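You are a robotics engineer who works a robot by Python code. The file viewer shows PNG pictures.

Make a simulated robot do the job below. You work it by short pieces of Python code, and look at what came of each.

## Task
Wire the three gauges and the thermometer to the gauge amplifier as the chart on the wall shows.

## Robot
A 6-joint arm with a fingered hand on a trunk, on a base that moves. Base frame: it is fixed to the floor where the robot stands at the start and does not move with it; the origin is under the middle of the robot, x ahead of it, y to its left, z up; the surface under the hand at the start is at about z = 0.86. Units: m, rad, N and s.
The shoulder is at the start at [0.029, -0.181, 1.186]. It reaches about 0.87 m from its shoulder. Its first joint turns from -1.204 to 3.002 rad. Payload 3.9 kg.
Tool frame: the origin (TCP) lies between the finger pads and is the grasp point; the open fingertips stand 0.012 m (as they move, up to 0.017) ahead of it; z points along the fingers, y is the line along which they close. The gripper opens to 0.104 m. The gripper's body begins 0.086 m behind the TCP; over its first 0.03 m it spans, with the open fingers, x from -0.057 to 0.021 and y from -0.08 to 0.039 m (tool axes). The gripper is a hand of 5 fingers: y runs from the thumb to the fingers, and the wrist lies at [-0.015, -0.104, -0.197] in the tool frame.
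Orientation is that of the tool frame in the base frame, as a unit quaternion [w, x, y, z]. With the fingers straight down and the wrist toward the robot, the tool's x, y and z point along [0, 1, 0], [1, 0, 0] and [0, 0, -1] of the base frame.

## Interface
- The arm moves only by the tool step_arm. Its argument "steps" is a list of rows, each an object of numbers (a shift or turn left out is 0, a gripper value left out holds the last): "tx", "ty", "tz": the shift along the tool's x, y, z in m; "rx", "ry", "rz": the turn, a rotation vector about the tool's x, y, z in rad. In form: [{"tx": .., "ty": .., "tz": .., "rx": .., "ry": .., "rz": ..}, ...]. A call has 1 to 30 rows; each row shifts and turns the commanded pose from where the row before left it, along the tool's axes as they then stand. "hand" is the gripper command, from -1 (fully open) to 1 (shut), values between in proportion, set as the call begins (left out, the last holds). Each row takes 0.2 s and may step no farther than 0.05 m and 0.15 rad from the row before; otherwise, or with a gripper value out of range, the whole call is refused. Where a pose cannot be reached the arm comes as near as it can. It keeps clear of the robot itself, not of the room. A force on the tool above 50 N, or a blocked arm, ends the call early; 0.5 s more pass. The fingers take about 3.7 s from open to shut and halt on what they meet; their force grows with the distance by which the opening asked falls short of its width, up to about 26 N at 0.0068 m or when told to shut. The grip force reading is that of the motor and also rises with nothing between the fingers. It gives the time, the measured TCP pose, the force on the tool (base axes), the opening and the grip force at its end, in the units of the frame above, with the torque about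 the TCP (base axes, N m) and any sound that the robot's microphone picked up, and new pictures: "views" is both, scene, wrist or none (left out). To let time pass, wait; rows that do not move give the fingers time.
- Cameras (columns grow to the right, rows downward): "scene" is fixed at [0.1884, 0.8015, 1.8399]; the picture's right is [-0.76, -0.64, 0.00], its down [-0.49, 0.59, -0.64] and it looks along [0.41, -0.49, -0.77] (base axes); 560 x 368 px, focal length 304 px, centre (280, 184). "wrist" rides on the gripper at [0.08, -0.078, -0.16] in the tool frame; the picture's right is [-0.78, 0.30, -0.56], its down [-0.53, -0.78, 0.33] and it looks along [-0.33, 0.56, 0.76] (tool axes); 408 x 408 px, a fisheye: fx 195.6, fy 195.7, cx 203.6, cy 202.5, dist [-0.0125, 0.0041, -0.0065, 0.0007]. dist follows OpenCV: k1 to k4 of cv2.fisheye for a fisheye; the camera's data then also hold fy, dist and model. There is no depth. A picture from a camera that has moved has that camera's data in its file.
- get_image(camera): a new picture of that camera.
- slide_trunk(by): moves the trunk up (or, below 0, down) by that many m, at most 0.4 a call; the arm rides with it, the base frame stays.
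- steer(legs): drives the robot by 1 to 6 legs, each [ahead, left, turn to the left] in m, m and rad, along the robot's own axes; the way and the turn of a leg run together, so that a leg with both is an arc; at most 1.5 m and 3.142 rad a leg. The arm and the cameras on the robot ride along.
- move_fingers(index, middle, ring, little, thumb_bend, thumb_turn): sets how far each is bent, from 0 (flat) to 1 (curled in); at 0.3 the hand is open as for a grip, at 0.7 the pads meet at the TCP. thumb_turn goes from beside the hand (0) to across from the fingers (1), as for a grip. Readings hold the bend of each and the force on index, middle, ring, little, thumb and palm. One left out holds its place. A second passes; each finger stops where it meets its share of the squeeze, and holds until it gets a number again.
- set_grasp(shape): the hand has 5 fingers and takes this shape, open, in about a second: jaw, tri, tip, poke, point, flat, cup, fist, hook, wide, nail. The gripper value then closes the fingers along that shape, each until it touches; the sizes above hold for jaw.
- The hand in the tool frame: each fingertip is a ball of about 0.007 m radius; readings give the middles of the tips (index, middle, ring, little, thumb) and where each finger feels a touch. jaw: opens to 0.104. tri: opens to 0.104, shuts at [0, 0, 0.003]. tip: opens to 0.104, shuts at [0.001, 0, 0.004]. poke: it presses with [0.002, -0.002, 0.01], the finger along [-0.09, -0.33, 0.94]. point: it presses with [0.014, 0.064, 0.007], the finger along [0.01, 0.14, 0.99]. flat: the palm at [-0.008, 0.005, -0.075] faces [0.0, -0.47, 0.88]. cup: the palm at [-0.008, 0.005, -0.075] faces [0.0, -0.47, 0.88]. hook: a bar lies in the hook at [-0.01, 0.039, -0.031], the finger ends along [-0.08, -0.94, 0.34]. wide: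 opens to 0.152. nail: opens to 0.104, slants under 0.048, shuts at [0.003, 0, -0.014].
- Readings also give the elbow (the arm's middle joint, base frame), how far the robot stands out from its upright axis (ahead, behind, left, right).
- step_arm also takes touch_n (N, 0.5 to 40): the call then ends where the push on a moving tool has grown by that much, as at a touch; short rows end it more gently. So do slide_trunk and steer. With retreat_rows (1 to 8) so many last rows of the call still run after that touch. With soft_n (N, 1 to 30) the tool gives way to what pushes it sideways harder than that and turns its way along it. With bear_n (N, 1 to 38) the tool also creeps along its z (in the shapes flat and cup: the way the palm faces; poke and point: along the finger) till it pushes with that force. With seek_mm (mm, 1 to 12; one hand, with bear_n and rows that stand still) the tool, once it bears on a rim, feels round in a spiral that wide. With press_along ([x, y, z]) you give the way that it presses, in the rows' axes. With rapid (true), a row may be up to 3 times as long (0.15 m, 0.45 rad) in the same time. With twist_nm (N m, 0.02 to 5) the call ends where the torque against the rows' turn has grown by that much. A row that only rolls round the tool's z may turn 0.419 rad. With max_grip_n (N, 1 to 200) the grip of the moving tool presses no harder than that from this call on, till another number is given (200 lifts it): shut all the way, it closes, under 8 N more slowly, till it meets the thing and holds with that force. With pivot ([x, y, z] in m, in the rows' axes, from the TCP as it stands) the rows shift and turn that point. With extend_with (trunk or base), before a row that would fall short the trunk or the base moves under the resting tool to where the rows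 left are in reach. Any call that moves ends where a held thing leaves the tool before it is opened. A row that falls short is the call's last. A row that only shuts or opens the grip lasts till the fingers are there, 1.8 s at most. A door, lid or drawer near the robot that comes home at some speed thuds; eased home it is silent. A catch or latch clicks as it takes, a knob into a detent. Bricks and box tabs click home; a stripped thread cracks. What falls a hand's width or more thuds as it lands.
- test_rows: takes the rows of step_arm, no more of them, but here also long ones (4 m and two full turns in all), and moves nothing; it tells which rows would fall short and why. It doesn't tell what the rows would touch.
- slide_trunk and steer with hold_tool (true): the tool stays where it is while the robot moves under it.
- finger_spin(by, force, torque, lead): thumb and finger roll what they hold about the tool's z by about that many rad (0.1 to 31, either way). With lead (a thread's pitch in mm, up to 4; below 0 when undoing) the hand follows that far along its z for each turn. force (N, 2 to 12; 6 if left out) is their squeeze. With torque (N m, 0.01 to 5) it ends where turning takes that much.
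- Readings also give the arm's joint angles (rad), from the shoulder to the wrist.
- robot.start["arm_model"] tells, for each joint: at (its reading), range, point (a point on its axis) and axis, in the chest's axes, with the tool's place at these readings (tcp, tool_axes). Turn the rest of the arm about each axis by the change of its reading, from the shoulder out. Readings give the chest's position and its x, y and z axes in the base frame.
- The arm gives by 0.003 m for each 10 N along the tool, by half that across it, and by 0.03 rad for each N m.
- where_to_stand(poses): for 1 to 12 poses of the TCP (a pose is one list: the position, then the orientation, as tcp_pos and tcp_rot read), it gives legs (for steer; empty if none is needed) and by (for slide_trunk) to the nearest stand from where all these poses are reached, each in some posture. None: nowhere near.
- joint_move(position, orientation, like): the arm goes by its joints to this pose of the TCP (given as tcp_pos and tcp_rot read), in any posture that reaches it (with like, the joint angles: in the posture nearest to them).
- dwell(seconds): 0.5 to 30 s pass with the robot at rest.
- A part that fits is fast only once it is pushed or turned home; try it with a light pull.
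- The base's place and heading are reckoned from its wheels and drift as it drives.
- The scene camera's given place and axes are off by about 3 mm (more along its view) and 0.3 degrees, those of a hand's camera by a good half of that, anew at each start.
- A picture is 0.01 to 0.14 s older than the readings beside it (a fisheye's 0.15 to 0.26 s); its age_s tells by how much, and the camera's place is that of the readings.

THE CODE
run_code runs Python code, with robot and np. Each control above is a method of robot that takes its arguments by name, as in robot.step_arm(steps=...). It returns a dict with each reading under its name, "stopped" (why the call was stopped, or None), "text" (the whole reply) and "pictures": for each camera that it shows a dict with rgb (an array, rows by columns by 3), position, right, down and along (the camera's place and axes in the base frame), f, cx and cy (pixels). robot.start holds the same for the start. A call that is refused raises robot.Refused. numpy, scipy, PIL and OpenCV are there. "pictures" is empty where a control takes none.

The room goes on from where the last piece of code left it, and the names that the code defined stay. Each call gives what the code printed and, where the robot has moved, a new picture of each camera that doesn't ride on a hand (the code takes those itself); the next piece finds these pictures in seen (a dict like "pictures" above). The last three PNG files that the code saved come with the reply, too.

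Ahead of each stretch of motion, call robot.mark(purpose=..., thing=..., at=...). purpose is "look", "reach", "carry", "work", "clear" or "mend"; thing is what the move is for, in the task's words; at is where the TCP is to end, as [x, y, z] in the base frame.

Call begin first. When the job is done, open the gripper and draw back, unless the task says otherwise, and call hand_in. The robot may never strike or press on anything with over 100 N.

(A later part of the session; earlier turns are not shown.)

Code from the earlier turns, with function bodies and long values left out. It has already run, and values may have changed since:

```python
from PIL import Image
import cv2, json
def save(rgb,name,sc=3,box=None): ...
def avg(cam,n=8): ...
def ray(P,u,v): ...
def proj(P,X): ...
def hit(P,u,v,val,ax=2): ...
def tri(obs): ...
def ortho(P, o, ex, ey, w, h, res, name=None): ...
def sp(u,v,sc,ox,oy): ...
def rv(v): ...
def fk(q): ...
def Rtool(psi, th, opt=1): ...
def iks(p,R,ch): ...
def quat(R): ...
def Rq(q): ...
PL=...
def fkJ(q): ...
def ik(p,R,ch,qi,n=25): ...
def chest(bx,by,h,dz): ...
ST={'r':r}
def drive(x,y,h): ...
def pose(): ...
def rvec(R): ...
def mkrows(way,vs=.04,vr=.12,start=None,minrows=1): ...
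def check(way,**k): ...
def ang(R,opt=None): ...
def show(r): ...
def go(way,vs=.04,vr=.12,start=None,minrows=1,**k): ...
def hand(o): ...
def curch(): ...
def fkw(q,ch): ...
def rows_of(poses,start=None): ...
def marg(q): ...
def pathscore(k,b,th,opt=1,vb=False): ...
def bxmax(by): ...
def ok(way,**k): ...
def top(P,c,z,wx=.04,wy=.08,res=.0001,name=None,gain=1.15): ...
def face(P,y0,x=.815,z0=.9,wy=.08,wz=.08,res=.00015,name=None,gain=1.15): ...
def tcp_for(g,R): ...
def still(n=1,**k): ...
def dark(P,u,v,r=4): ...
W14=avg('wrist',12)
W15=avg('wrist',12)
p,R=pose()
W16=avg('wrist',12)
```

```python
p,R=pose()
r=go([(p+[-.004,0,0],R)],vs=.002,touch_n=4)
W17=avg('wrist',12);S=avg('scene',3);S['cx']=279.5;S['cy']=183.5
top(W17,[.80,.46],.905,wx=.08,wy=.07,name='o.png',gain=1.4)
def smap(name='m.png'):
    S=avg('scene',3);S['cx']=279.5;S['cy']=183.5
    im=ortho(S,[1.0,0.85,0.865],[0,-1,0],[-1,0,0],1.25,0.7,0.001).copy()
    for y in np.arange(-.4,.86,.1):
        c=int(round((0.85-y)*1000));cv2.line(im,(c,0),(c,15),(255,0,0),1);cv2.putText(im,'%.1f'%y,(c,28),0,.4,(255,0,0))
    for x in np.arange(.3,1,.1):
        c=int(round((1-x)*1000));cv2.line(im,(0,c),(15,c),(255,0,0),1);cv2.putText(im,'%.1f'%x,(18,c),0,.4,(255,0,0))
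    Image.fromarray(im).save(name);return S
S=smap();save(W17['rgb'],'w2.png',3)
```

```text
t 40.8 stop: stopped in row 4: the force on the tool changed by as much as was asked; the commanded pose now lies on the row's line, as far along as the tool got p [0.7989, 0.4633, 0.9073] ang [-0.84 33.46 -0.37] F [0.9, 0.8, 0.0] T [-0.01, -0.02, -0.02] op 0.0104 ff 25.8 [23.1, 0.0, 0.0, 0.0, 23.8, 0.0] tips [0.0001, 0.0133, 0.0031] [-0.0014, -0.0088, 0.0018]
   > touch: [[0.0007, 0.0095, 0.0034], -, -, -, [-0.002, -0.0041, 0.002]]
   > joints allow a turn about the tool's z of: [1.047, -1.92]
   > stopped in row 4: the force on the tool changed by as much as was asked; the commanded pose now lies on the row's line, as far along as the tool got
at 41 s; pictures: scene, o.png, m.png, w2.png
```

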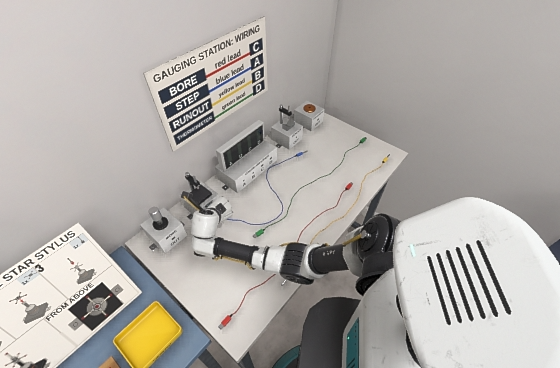

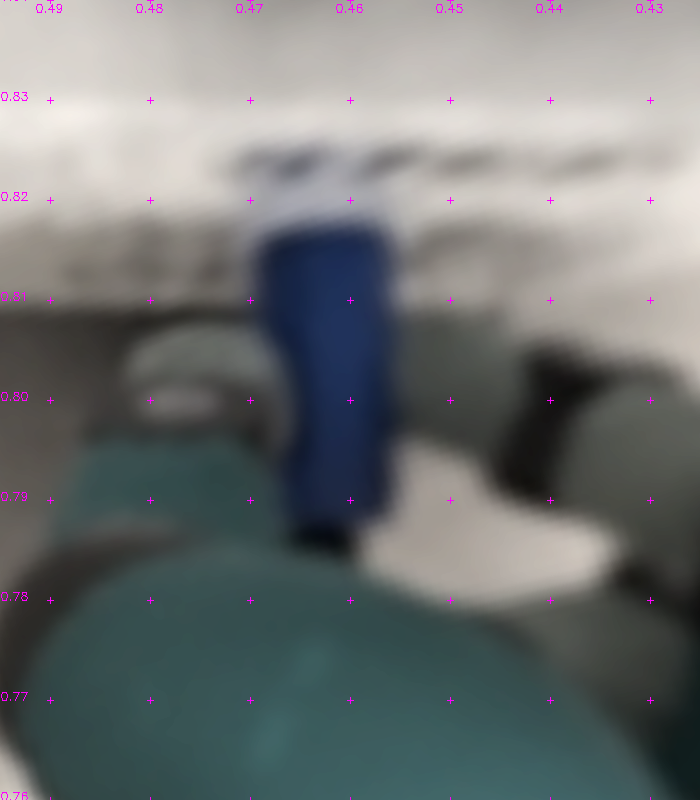

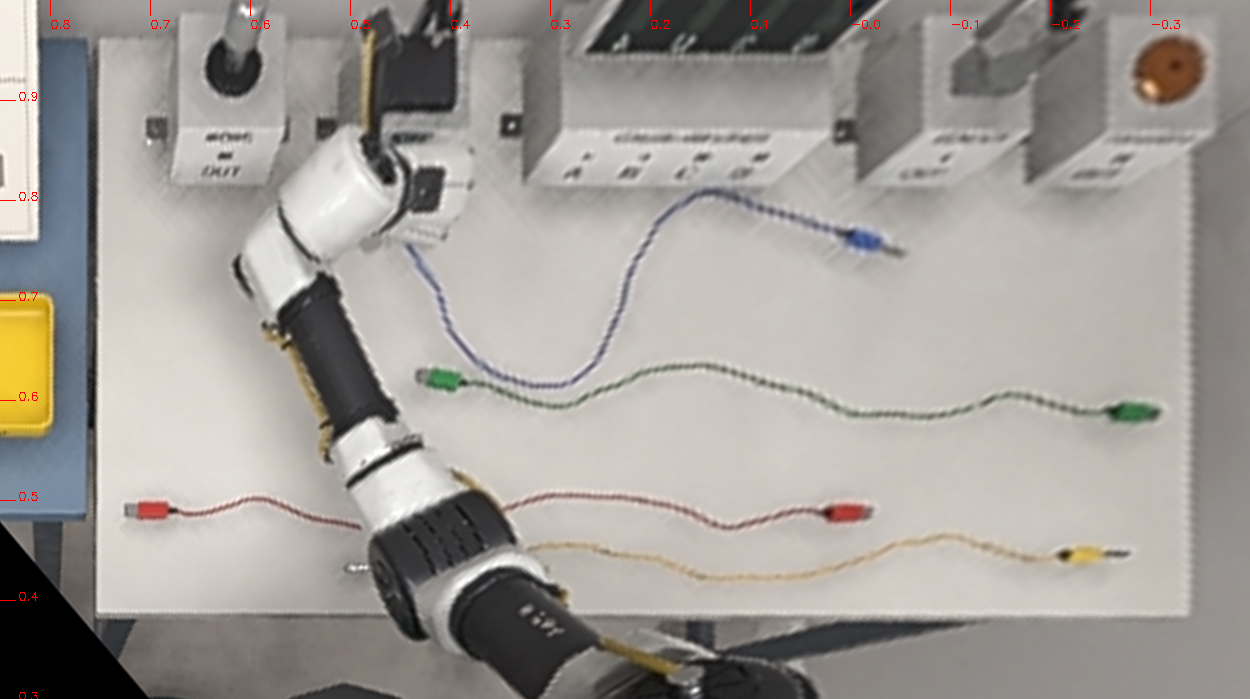

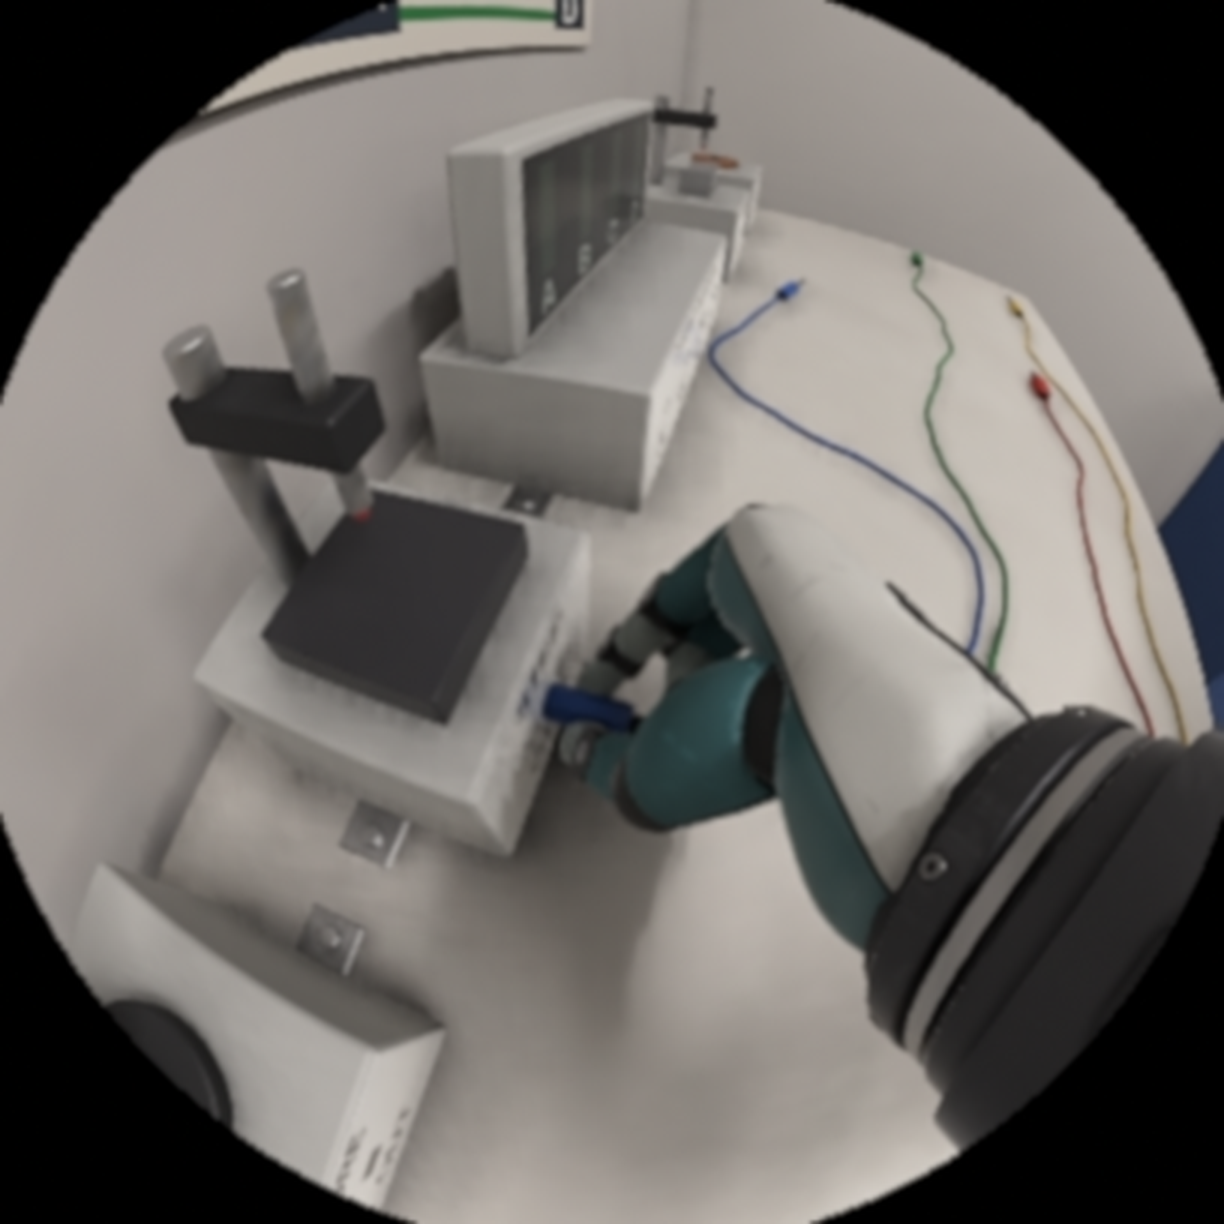

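```python
PL['blueR']=([.759,-.014],-109,.283);PL['greenL']=([.58,.40],85,.118)
for h in (.3,.4,.5):
  for by in (.42,.46,.50,.54):
    print(h,by,round(bxmax(by),3),[round(float(pathscore(k,(min(.14,bxmax(by)),by,h,.15),33,1 if k[-1]=='L' else -1)),2) for k in ('blueR','greenL')])
def pre(p,R,stand):
    # pose now, such that after driving to stand the tool is at p,R
    x0,y0,h0=ST['r']['robot x, y, heading'];Q=rv([0,0,h0-stand[2]]);return Q@(np.array(p)-[stand[0],stand[1],0])+[x0,y0,0],Q@R
stand=(.138,.48,.4)
p,R=pose();a,b=pre([.715,.03,.985],Rtool(-109,33,-1),stand);print(a)
way=[(p+[-.025,0,.04],R),(a,b)]
check(way)
```

```text
0.3 0.42 0.145 [0.37, -0.15]
0.3 0.46 0.145 [0.29, 0.02]
0.3 0.5 0.145 [0.17, 0.2]
0.3 0.54 0.138 [-0.05, 0.38]
0.4 0.42 0.145 [0.48, -0.03]
0.4 0.46 0.145 [0.42, 0.14]
0.4 0.5 0.145 [0.31, 0.32]
0.4 0.54 0.138 [0.13, 0.37]
0.5 0.42 0.145 [0.51, 0.08]
0.5 0.46 0.145 [0.34, 0.25]
0.5 0.5 0.145 [0.14, 0.34]
0.5 0.54 0.138 [-2.31, 0.23]
[0.7247 0.2439 0.985 ]
0 [0.789 0.463 0.924] [ 0.42  0.22  0.    1.18 -0.63 -1.46  2.26] e0.000 elb [0.37 0.48 1.05] wr [0.67 0.57 1.08]
3 [0.758 0.457 0.96 ] [ 0.35  0.24  0.    1.41 -0.6  -1.59  1.89] e0.000 elb [0.36 0.47 1.05] wr [0.64 0.56 1.12]
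6 [0.743 0.432 0.972] [ 0.31  0.32  0.    1.52 -0.53 -1.63  1.5 ] e0.000 elb [0.36 0.44 1.05] wr [0.64 0.53 1.14]
9 [0.733 0.389 0.98 ] [ 0.24  0.45  0.    1.6  -0.4  -1.63  1.16] e0.000 elb [0.36 0.39 1.05] wr [0.63 0.49 1.15]
12 [0.727 0.328 0.984] [ 0.14  0.64  0.    1.64 -0.19 -1.59  0.87] e0.000 elb [0.36 0.33 1.08] wr [0.64 0.44 1.16]
15 [0.725 0.255 0.985] [-0.    0.87  0.    1.63  0.04 -1.47  0.65] e0.000 elb [0.35 0.26 1.12] wr [0.64 0.37 1.16]
16 [0.725 0.244 0.985] [-0.03  0.91  0.    1.62  0.07 -1.44  0.63] e0.000 elb [0.35 0.25 1.13] wr [0.64 0.36 1.16]
17 every row is in reach
fingertips at the last pose, as now bent (base frame): [[0.736, 0.24, 0.983], [0.727, 0.269, 1.039], [0.722, 0.259, 1.054], [0.72, 0.252, 1.065], [0.714, 0.242, 0.985]]
at 41 s; pictures: scene
```

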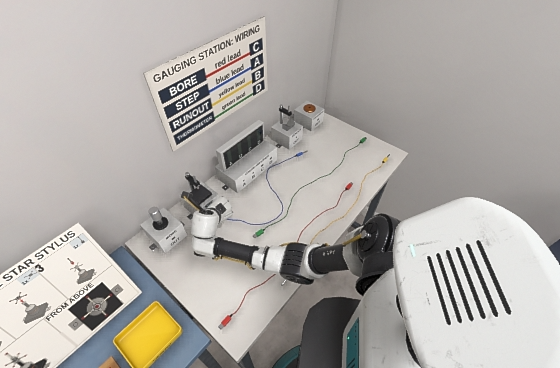

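```python
def release(way,o=.028,**k):
    rows,poses=mkrows(way,**k);r=robot.step_arm(steps=[{'tx':0.}]+rows,hand=hand(o));ST['r']=r;show(r);return r
robot.mark(purpose='clear',thing='blue lead plug in the STEP gauge',at=[float(x) for x in a])
r=still(1,hand=hand(.028))
ST['opt']=-1
go(way)
robot.mark(purpose='reach',thing='blue lead, free plug',at=[0.757,-0.01,0.871])
r=drive(*stand);show(r);print(r['robot x, y, heading'])
W=avg('wrist',12);W18=W;save(W['rgb'],'w2.png',3);top(W,[.755,-.02],.8665,wx=.07,wy=.11,name='o.png');S=smap()
```

```text
t 42.1 stop: None p [0.7976, 0.4616, 0.9078] ang [-0.96 33.24 -0.4 ] F [-0.3, -0.4, 1.1] T [0.01, 0.01, 0.01] op 0.0252 ff 0.0 [0.0, 0.0, 0.0, 0.0, 0.0, 0.1] tips [0.0013, 0.0213, 0.0042] [0.0008, -0.0214, 0.0034]
   > mean force: [0.41, 0.43, 0.2]
   > joints allow a turn about the tool's z of: [1.047, -1.92]
t 46.1 stop: None p [0.724, 0.2449, 0.9846] ang [-101.86   32.86   -0.06] F [0.8, 0.8, -0.7] T [0.02, 0.02, 0.0] op 0.0252 ff 0.1 [0.0, 0.0, 0.0, 0.0, 0.0, 0.0] tips [0.0013, 0.0213, 0.0042] [0.0008, -0.0214, 0.0034]
   > joints allow a turn about the tool's z of: [1.92, -1.92]
t 48.6 stop: None p [0.7145, 0.0296, 0.9862] ang [-109.09   32.99    0.05] F [0.5, 0.5, 0.4] T [-0.04, 0.0, -0.01] op 0.0252 ff 0.2 [0.1, 0.1, 0.1, 0.0, 0.0, 0.1] tips [0.0013, 0.0213, 0.0042] [0.0008, -0.0214, 0.0034]
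[0.1416, 0.4812, 0.396]
at 49 s; pictures: scene, w2.png, o.png, m.png
```

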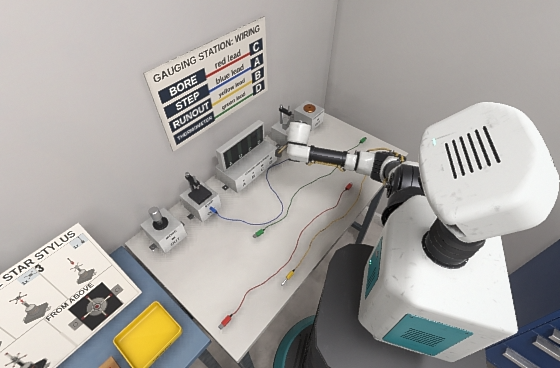

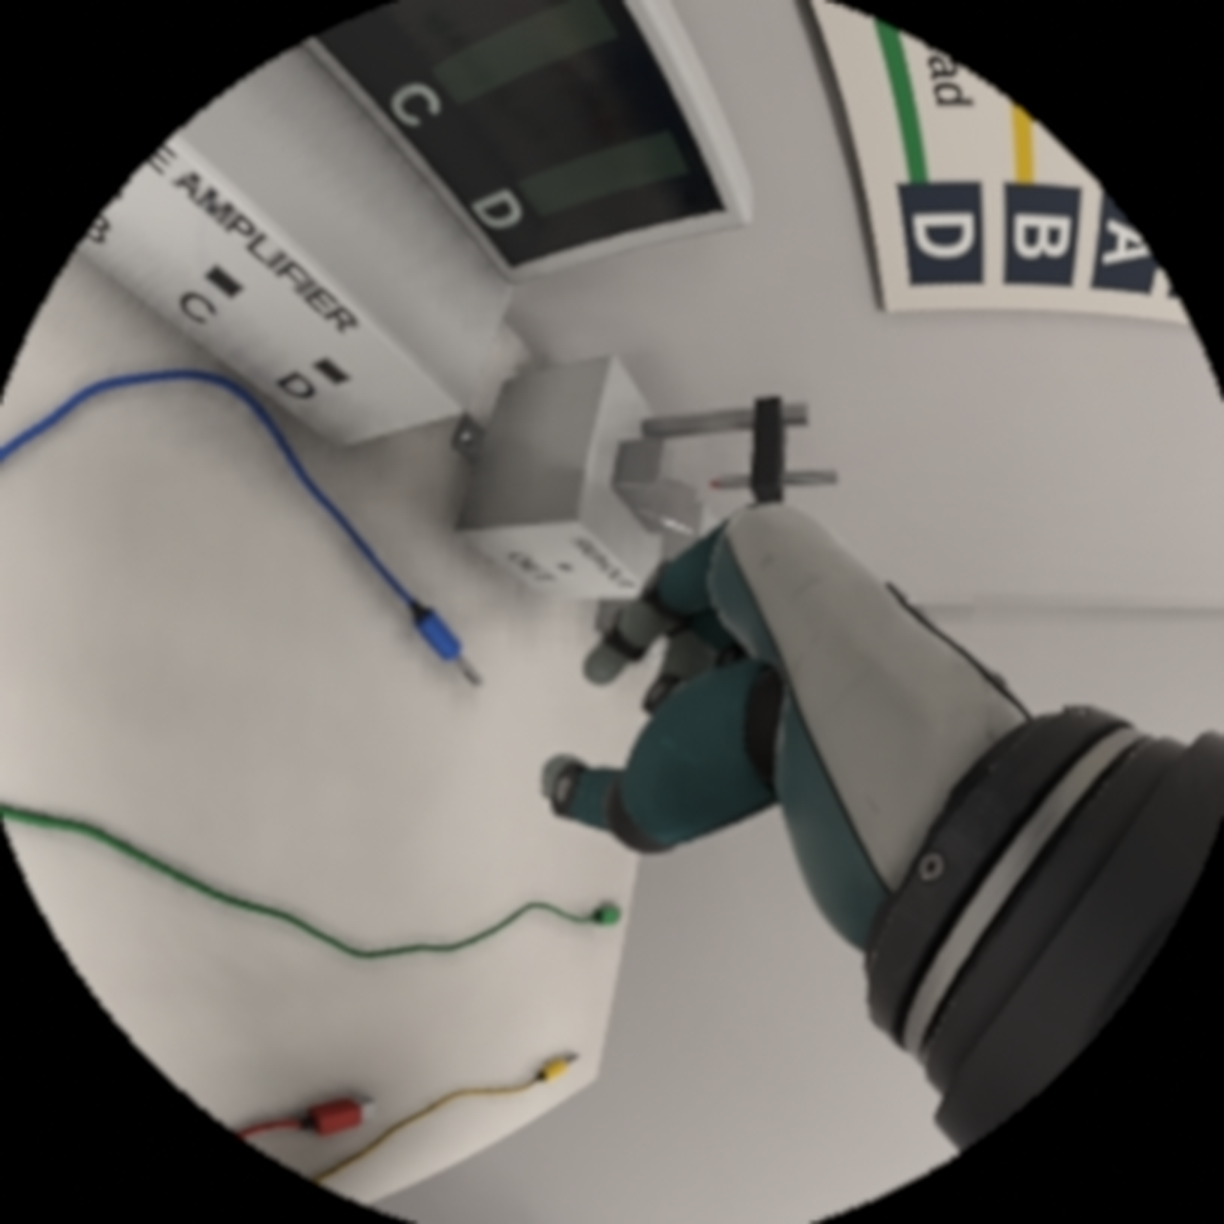

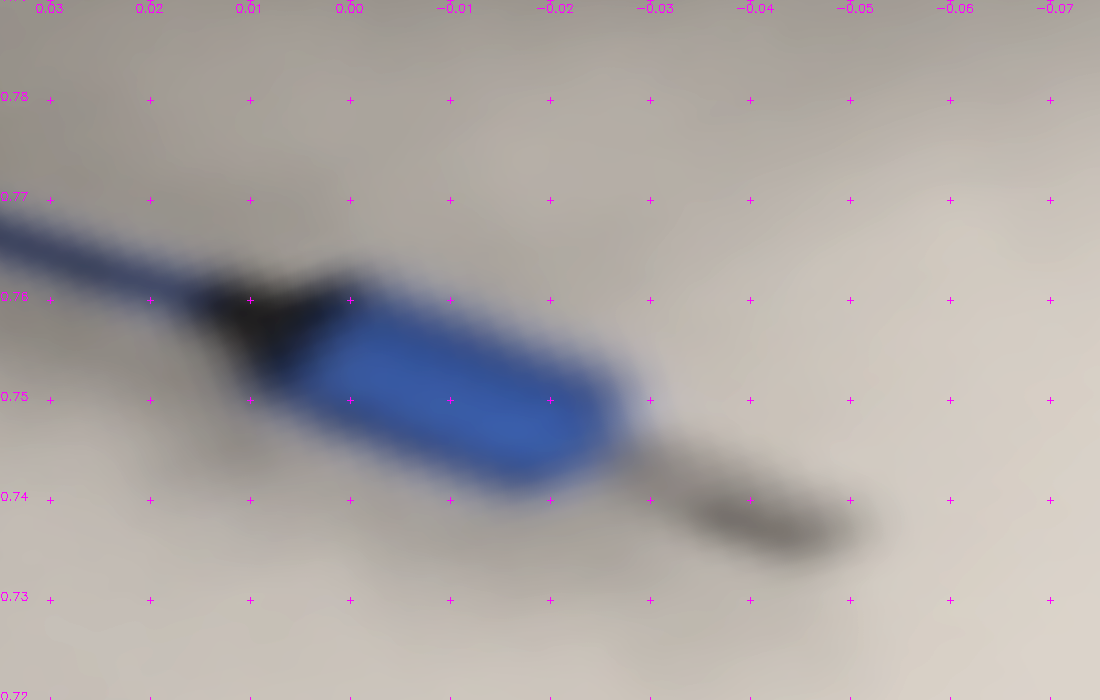

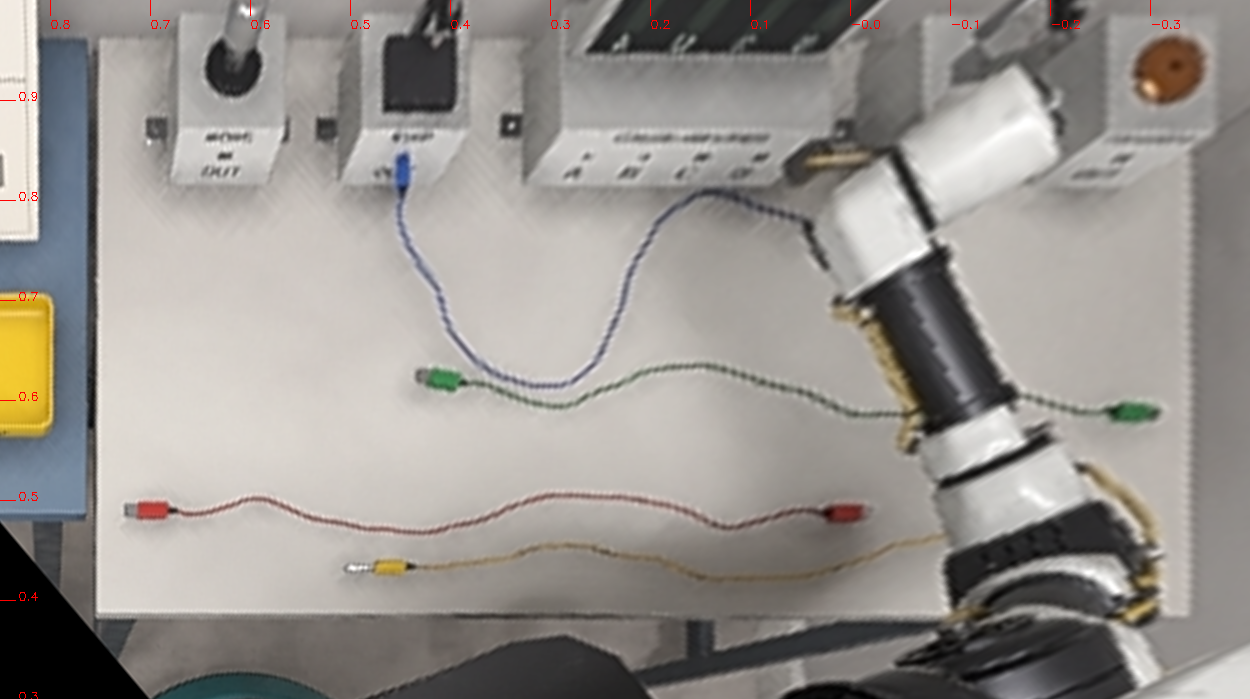

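```python
def Rt(psi,th,opt,roll=0):
    # roll>0: index side lower
    R=Rtool(psi,th,opt);d=np.array([np.cos(np.radians(psi)),np.sin(np.radians(psi)),0]);return rv(d*opt*np.radians(roll))@R
face(W18,.15,.812,wy=.12,wz=.08,res=.0001,name='f.png',gain=1.4)
R=Rt(-110,33,-1,7);print(R[:,1])
g=np.array([.7518,-.0064,.884])
way=[(tcp_for(g+[-.004,.004,.025],R),R),(tcp_for(g,R),R)]
if ok(way):
    go(way,vs=.03)
    W=avg('wrist',12);W19=W;top(W,[.755,-.02],.8665,wx=.07,wy=.11,name='o.png');save(W['rgb'],'w2.png',3)
```

```text
[ 0.9327 -0.3395 -0.1219]
every row is in reach
t 50.5 stop: None p [0.753, -0.0033, 0.8844] ang [-110.01   33.24   -6.98] F [0.2, -0.1, 0.4] T [0.01, -0.02, 0.01] op 0.0252 ff 0.1 [0.0, 0.1, 0.0, 0.0, 0.1, 0.1] tips [0.0013, 0.0213, 0.0042] [0.0008, -0.0214, 0.0034]
   > joints allow a turn about the tool's z of: [0.873, -0.873]
at 50 s; pictures: scene, f.png, o.png, w2.png
```

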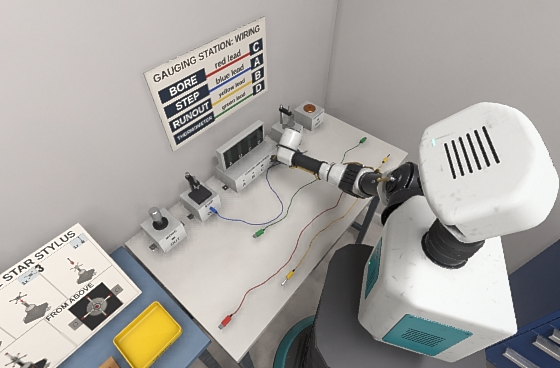

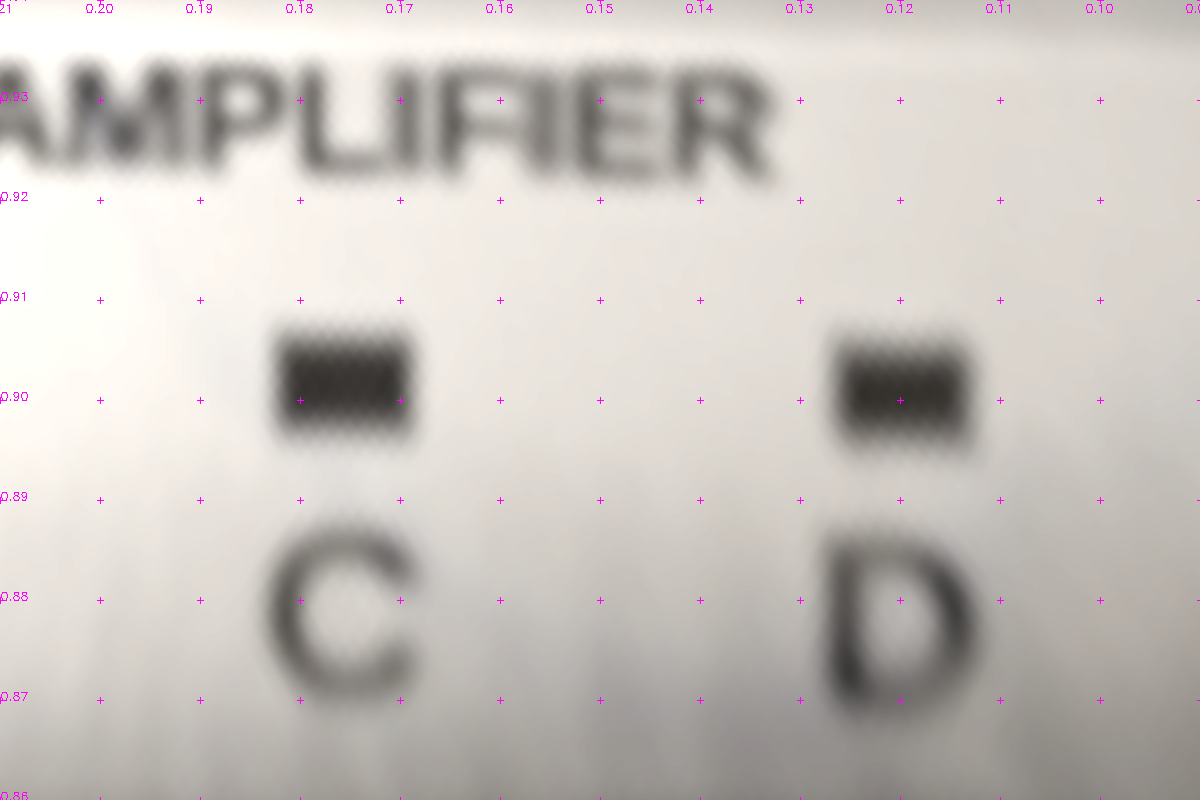

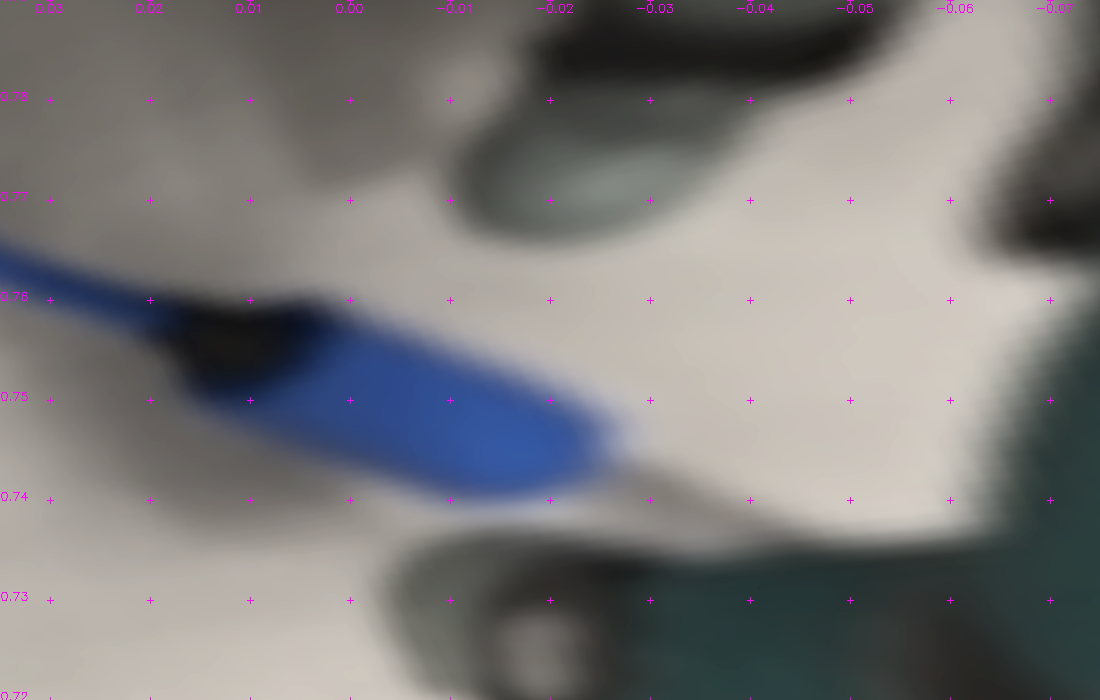

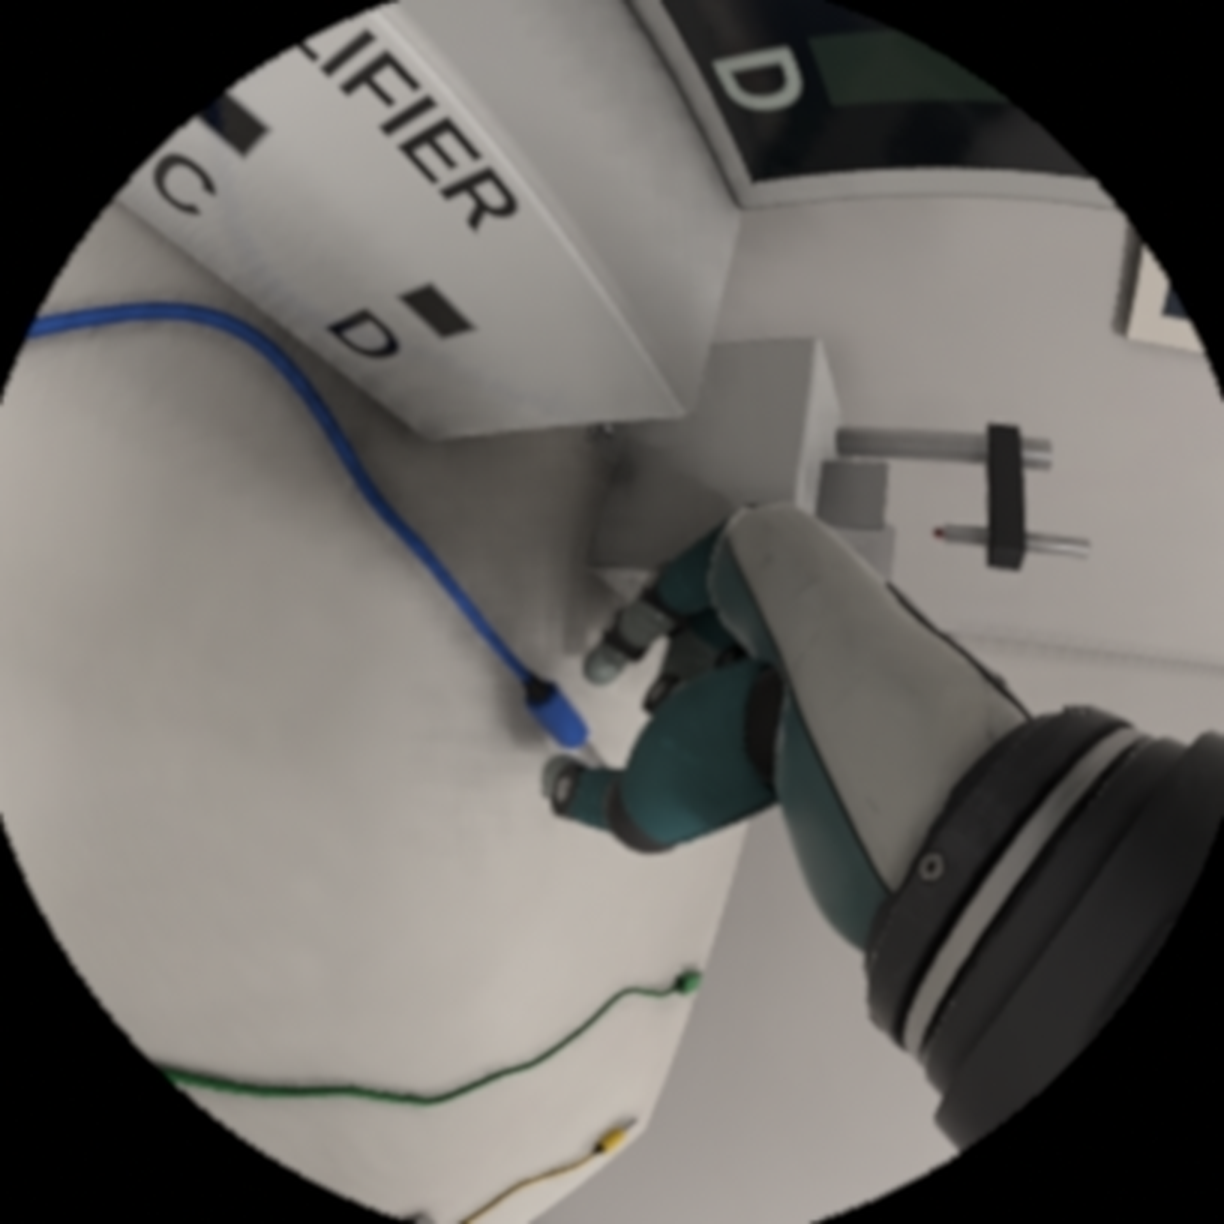

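```python
face(W19,.125,.810,wy=.12,wz=.09,res=.0001,name='f.png',gain=1.4)
R=Rt(-110,33,-1,7)
r=go([(tcp_for([.7497,-.0053,.876],R),R),(tcp_for([.7497,-.0053,.861],R),R)],vs=.003,touch_n=4)
W=avg('wrist',12);W20=W;top(W,[.755,-.02],.8665,wx=.07,wy=.11,name='o.png');save(W['rgb'],'w.png',12,(150,190,240,280))
```

```text
t 52.5 stop: stopped in row 8: the force on the tool changed by as much as was asked; the commanded pose now lies on the row's line, as far along as the tool got p [0.7525, -0.0068, 0.8751] ang [-110.01   33.24   -6.98] F [-1.3, -0.1, 0.7] T [-0.04, -0.04, 0.02] op 0.0259 ff 0.0 [0.9, 0.0, 0.1, 0.1, 0.0, 0.0] tips [-0.0001, 0.0204, 0.0041] [0.0008, -0.0214, 0.0034]
   > touch: [[0.0022, 0.0225, 0.0127], -, -, -, -]
   > joints allow a turn about the tool's z of: [0.873, -0.873]
   > stopped in row 8: the force on the tool changed by as much as was asked; the commanded pose now lies on the row's line, as far along as the tool got
at 53 s; pictures: scene, f.png, o.png, w.png
```

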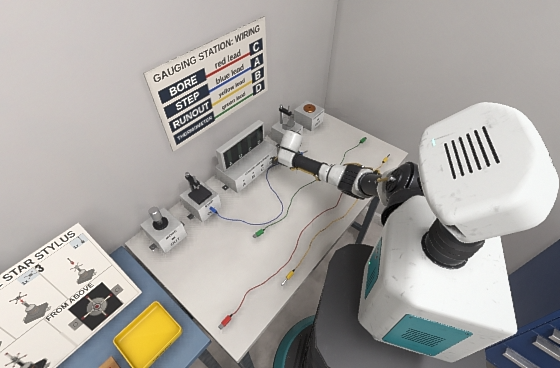

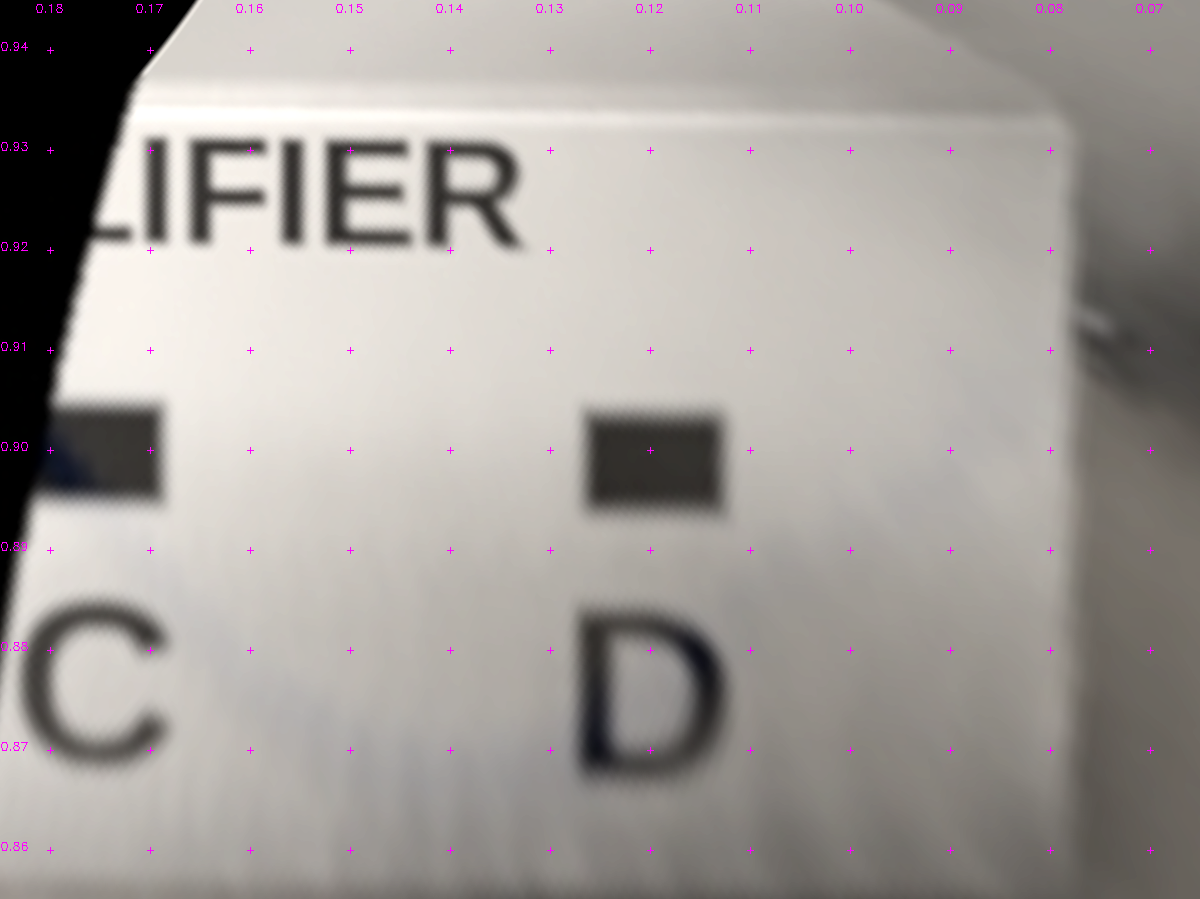

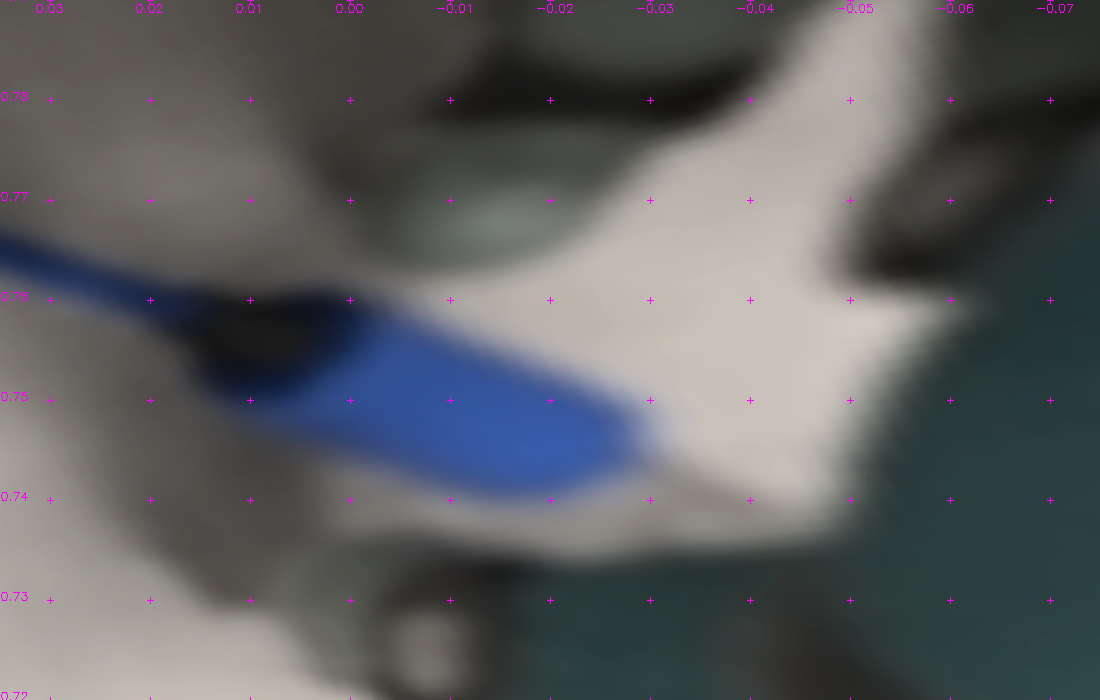

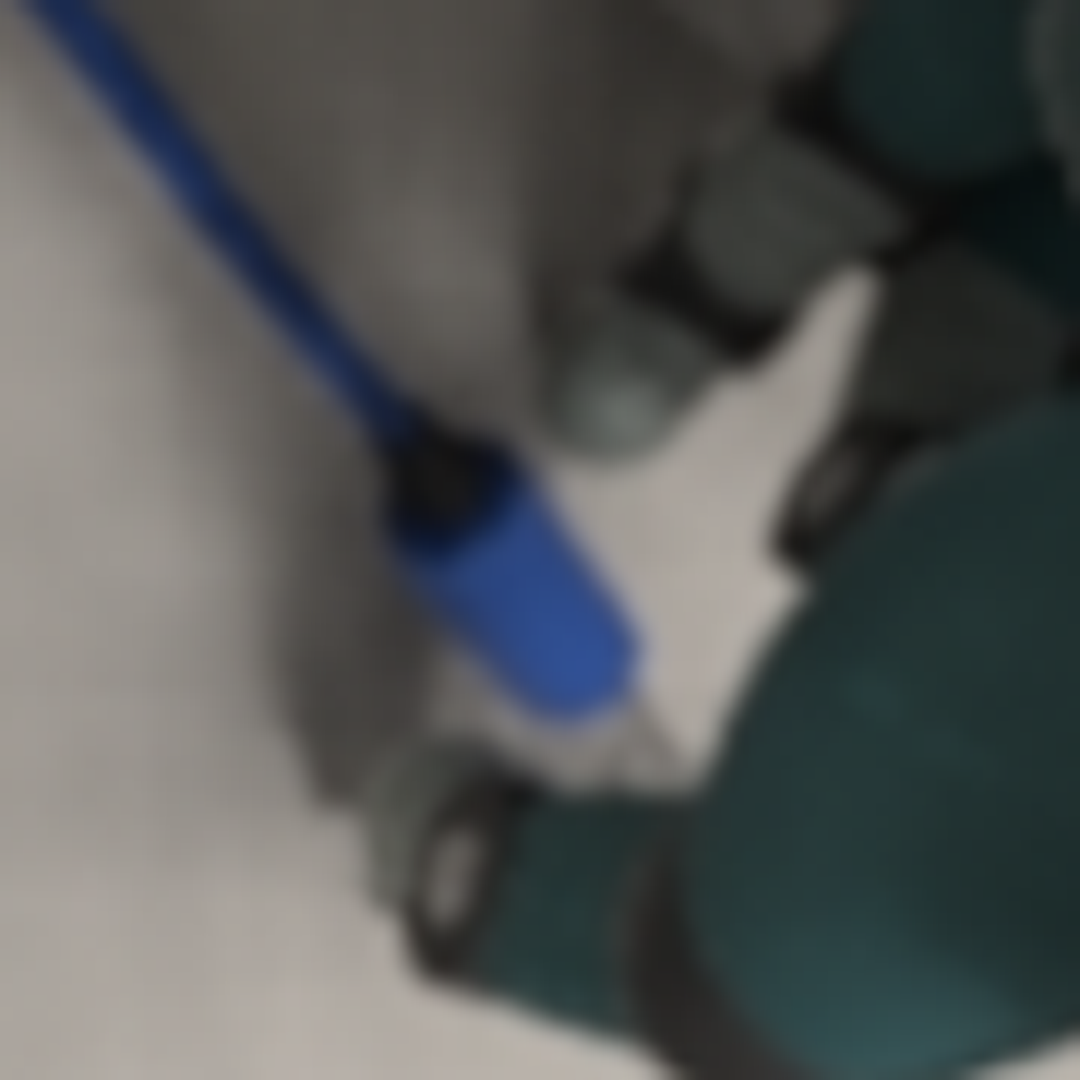

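```python
p,_=pose();R=Rt(-110,33,-1,0)
r=go([(p+[-.001,.0015,-.0048],R)],vs=.002,vr=.05)
r=still(1,hand=1)
W=avg('wrist',12);W21=W;top(W,[.755,-.005],.8665,wx=.07,wy=.11,name='o.png');save(W['rgb'],'w.png',12,(150,190,240,280))
```

```text
t 53.8 stop: None p [0.7521, -0.0045, 0.8713] ang [-110.02   32.93    0.06] F [-0.3, 0.2, 4.2] T [0.01, 0.04, -0.01] op 0.0297 ff 0.0 [0.4, 0.0, 0.0, 0.1, 3.2, 0.0] tips [-0.0003, 0.0213, 0.0023] [-0.0013, -0.0228, 0.0033]
   > touch: [[0.0035, 0.0217, 0.0122], -, -, -, [0.0018, -0.0248, 0.0117]]
   > joints allow a turn about the tool's z of: [0.873, -1.222]
t 55.6 stop: None p [0.751, -0.0036, 0.8723] ang [-109.82   32.91    0.17] F [0.7, -0.8, 4.2] T [-0.03, -0.05, -0.01] op 0.005 ff 26.2 [27.4, 0.0, 0.0, 0.1, 25.0, 0.0] tips [0.001, 0.0111, 0.0041] [-0.0003, -0.0096, 0.0022]
   > mean force: [0.78, -0.12, 4.2]
   > touch: [[0.0017, 0.0085, 0.0044], -, -, -, [0.0021, -0.0062, 0.0042]]
   > joints allow a turn about the tool's z of: [0.873, -1.222]
at 56 s; pictures: scene, o.png, w.png
```

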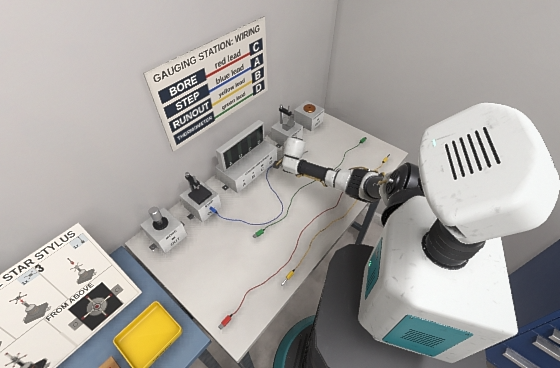

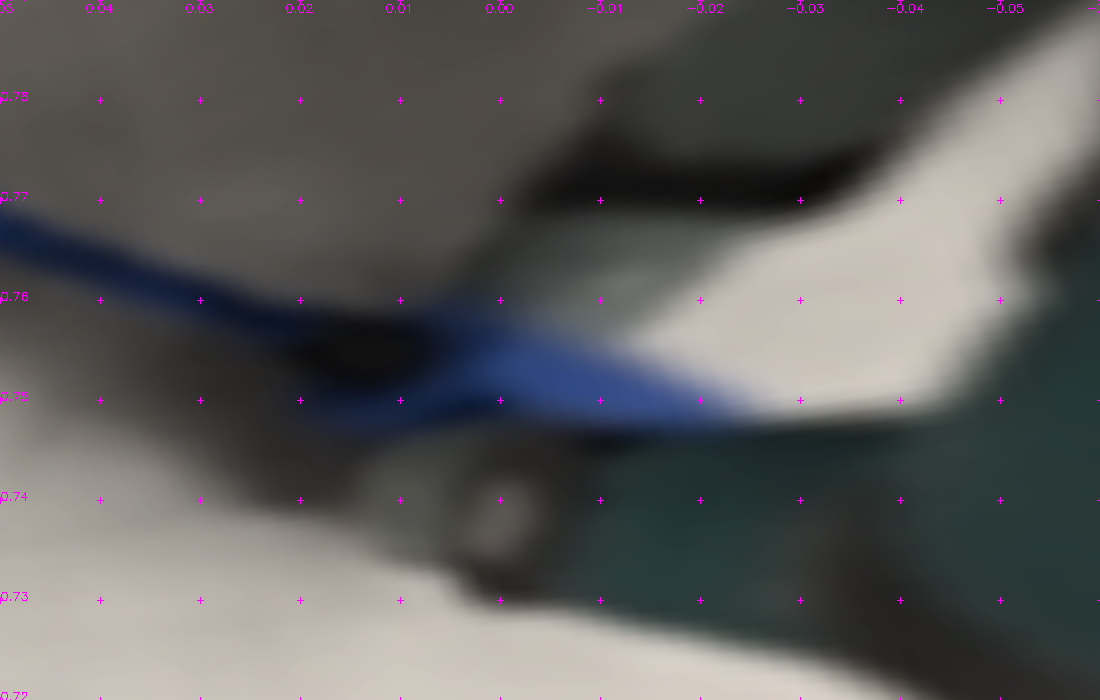

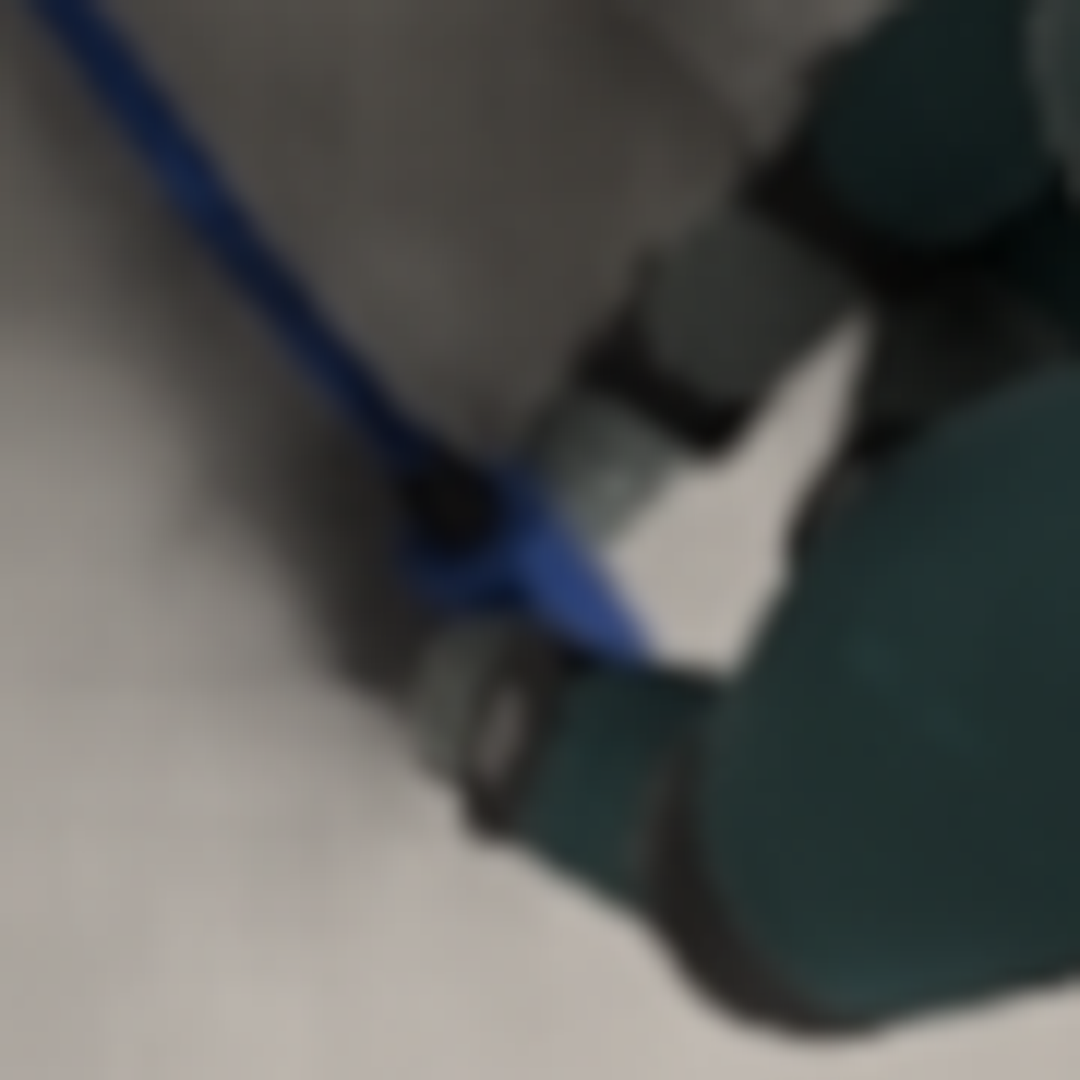

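```python
p,R=pose();r21=ST['r'];TIP=R.T@(np.array([.7345,-.0484,.8665])-p);REAR=R.T@(np.array([.7535,.0085,.8665])-p);print(TIP,REAR)
way=[([.74,-.015,.90],Rt(-106,33,-1)),([.685,-.01,.915],Rt(-62,33,-1)),([.695,.15,.915],Rt(-12,33,-1))]
if ok(way):
    robot.mark(purpose='carry',thing='blue lead plug to amplifier socket A',at=[0.795,0.285,0.909])
    go(way,vs=.03,max_grip_n=13)
    W=avg('wrist',12);W22=W;save(W['rgb'],'w.png',12,(150,190,240,280));save(W['rgb'],'w2.png',3);S22=smap()
```

```text
[-0.0369 -0.0003  0.0308] [ 0.0134 -0.0018 -0.0018]
would fall short: row 7, 8, 9 (row 7: the arm can't take that pose from this posture; short by 0.005 m and 0.105 rad; another posture of the arm reaches the last pose; with extend_with the robot looks for a place from which the rows are in reach)
at 56 s; pictures: scene
```

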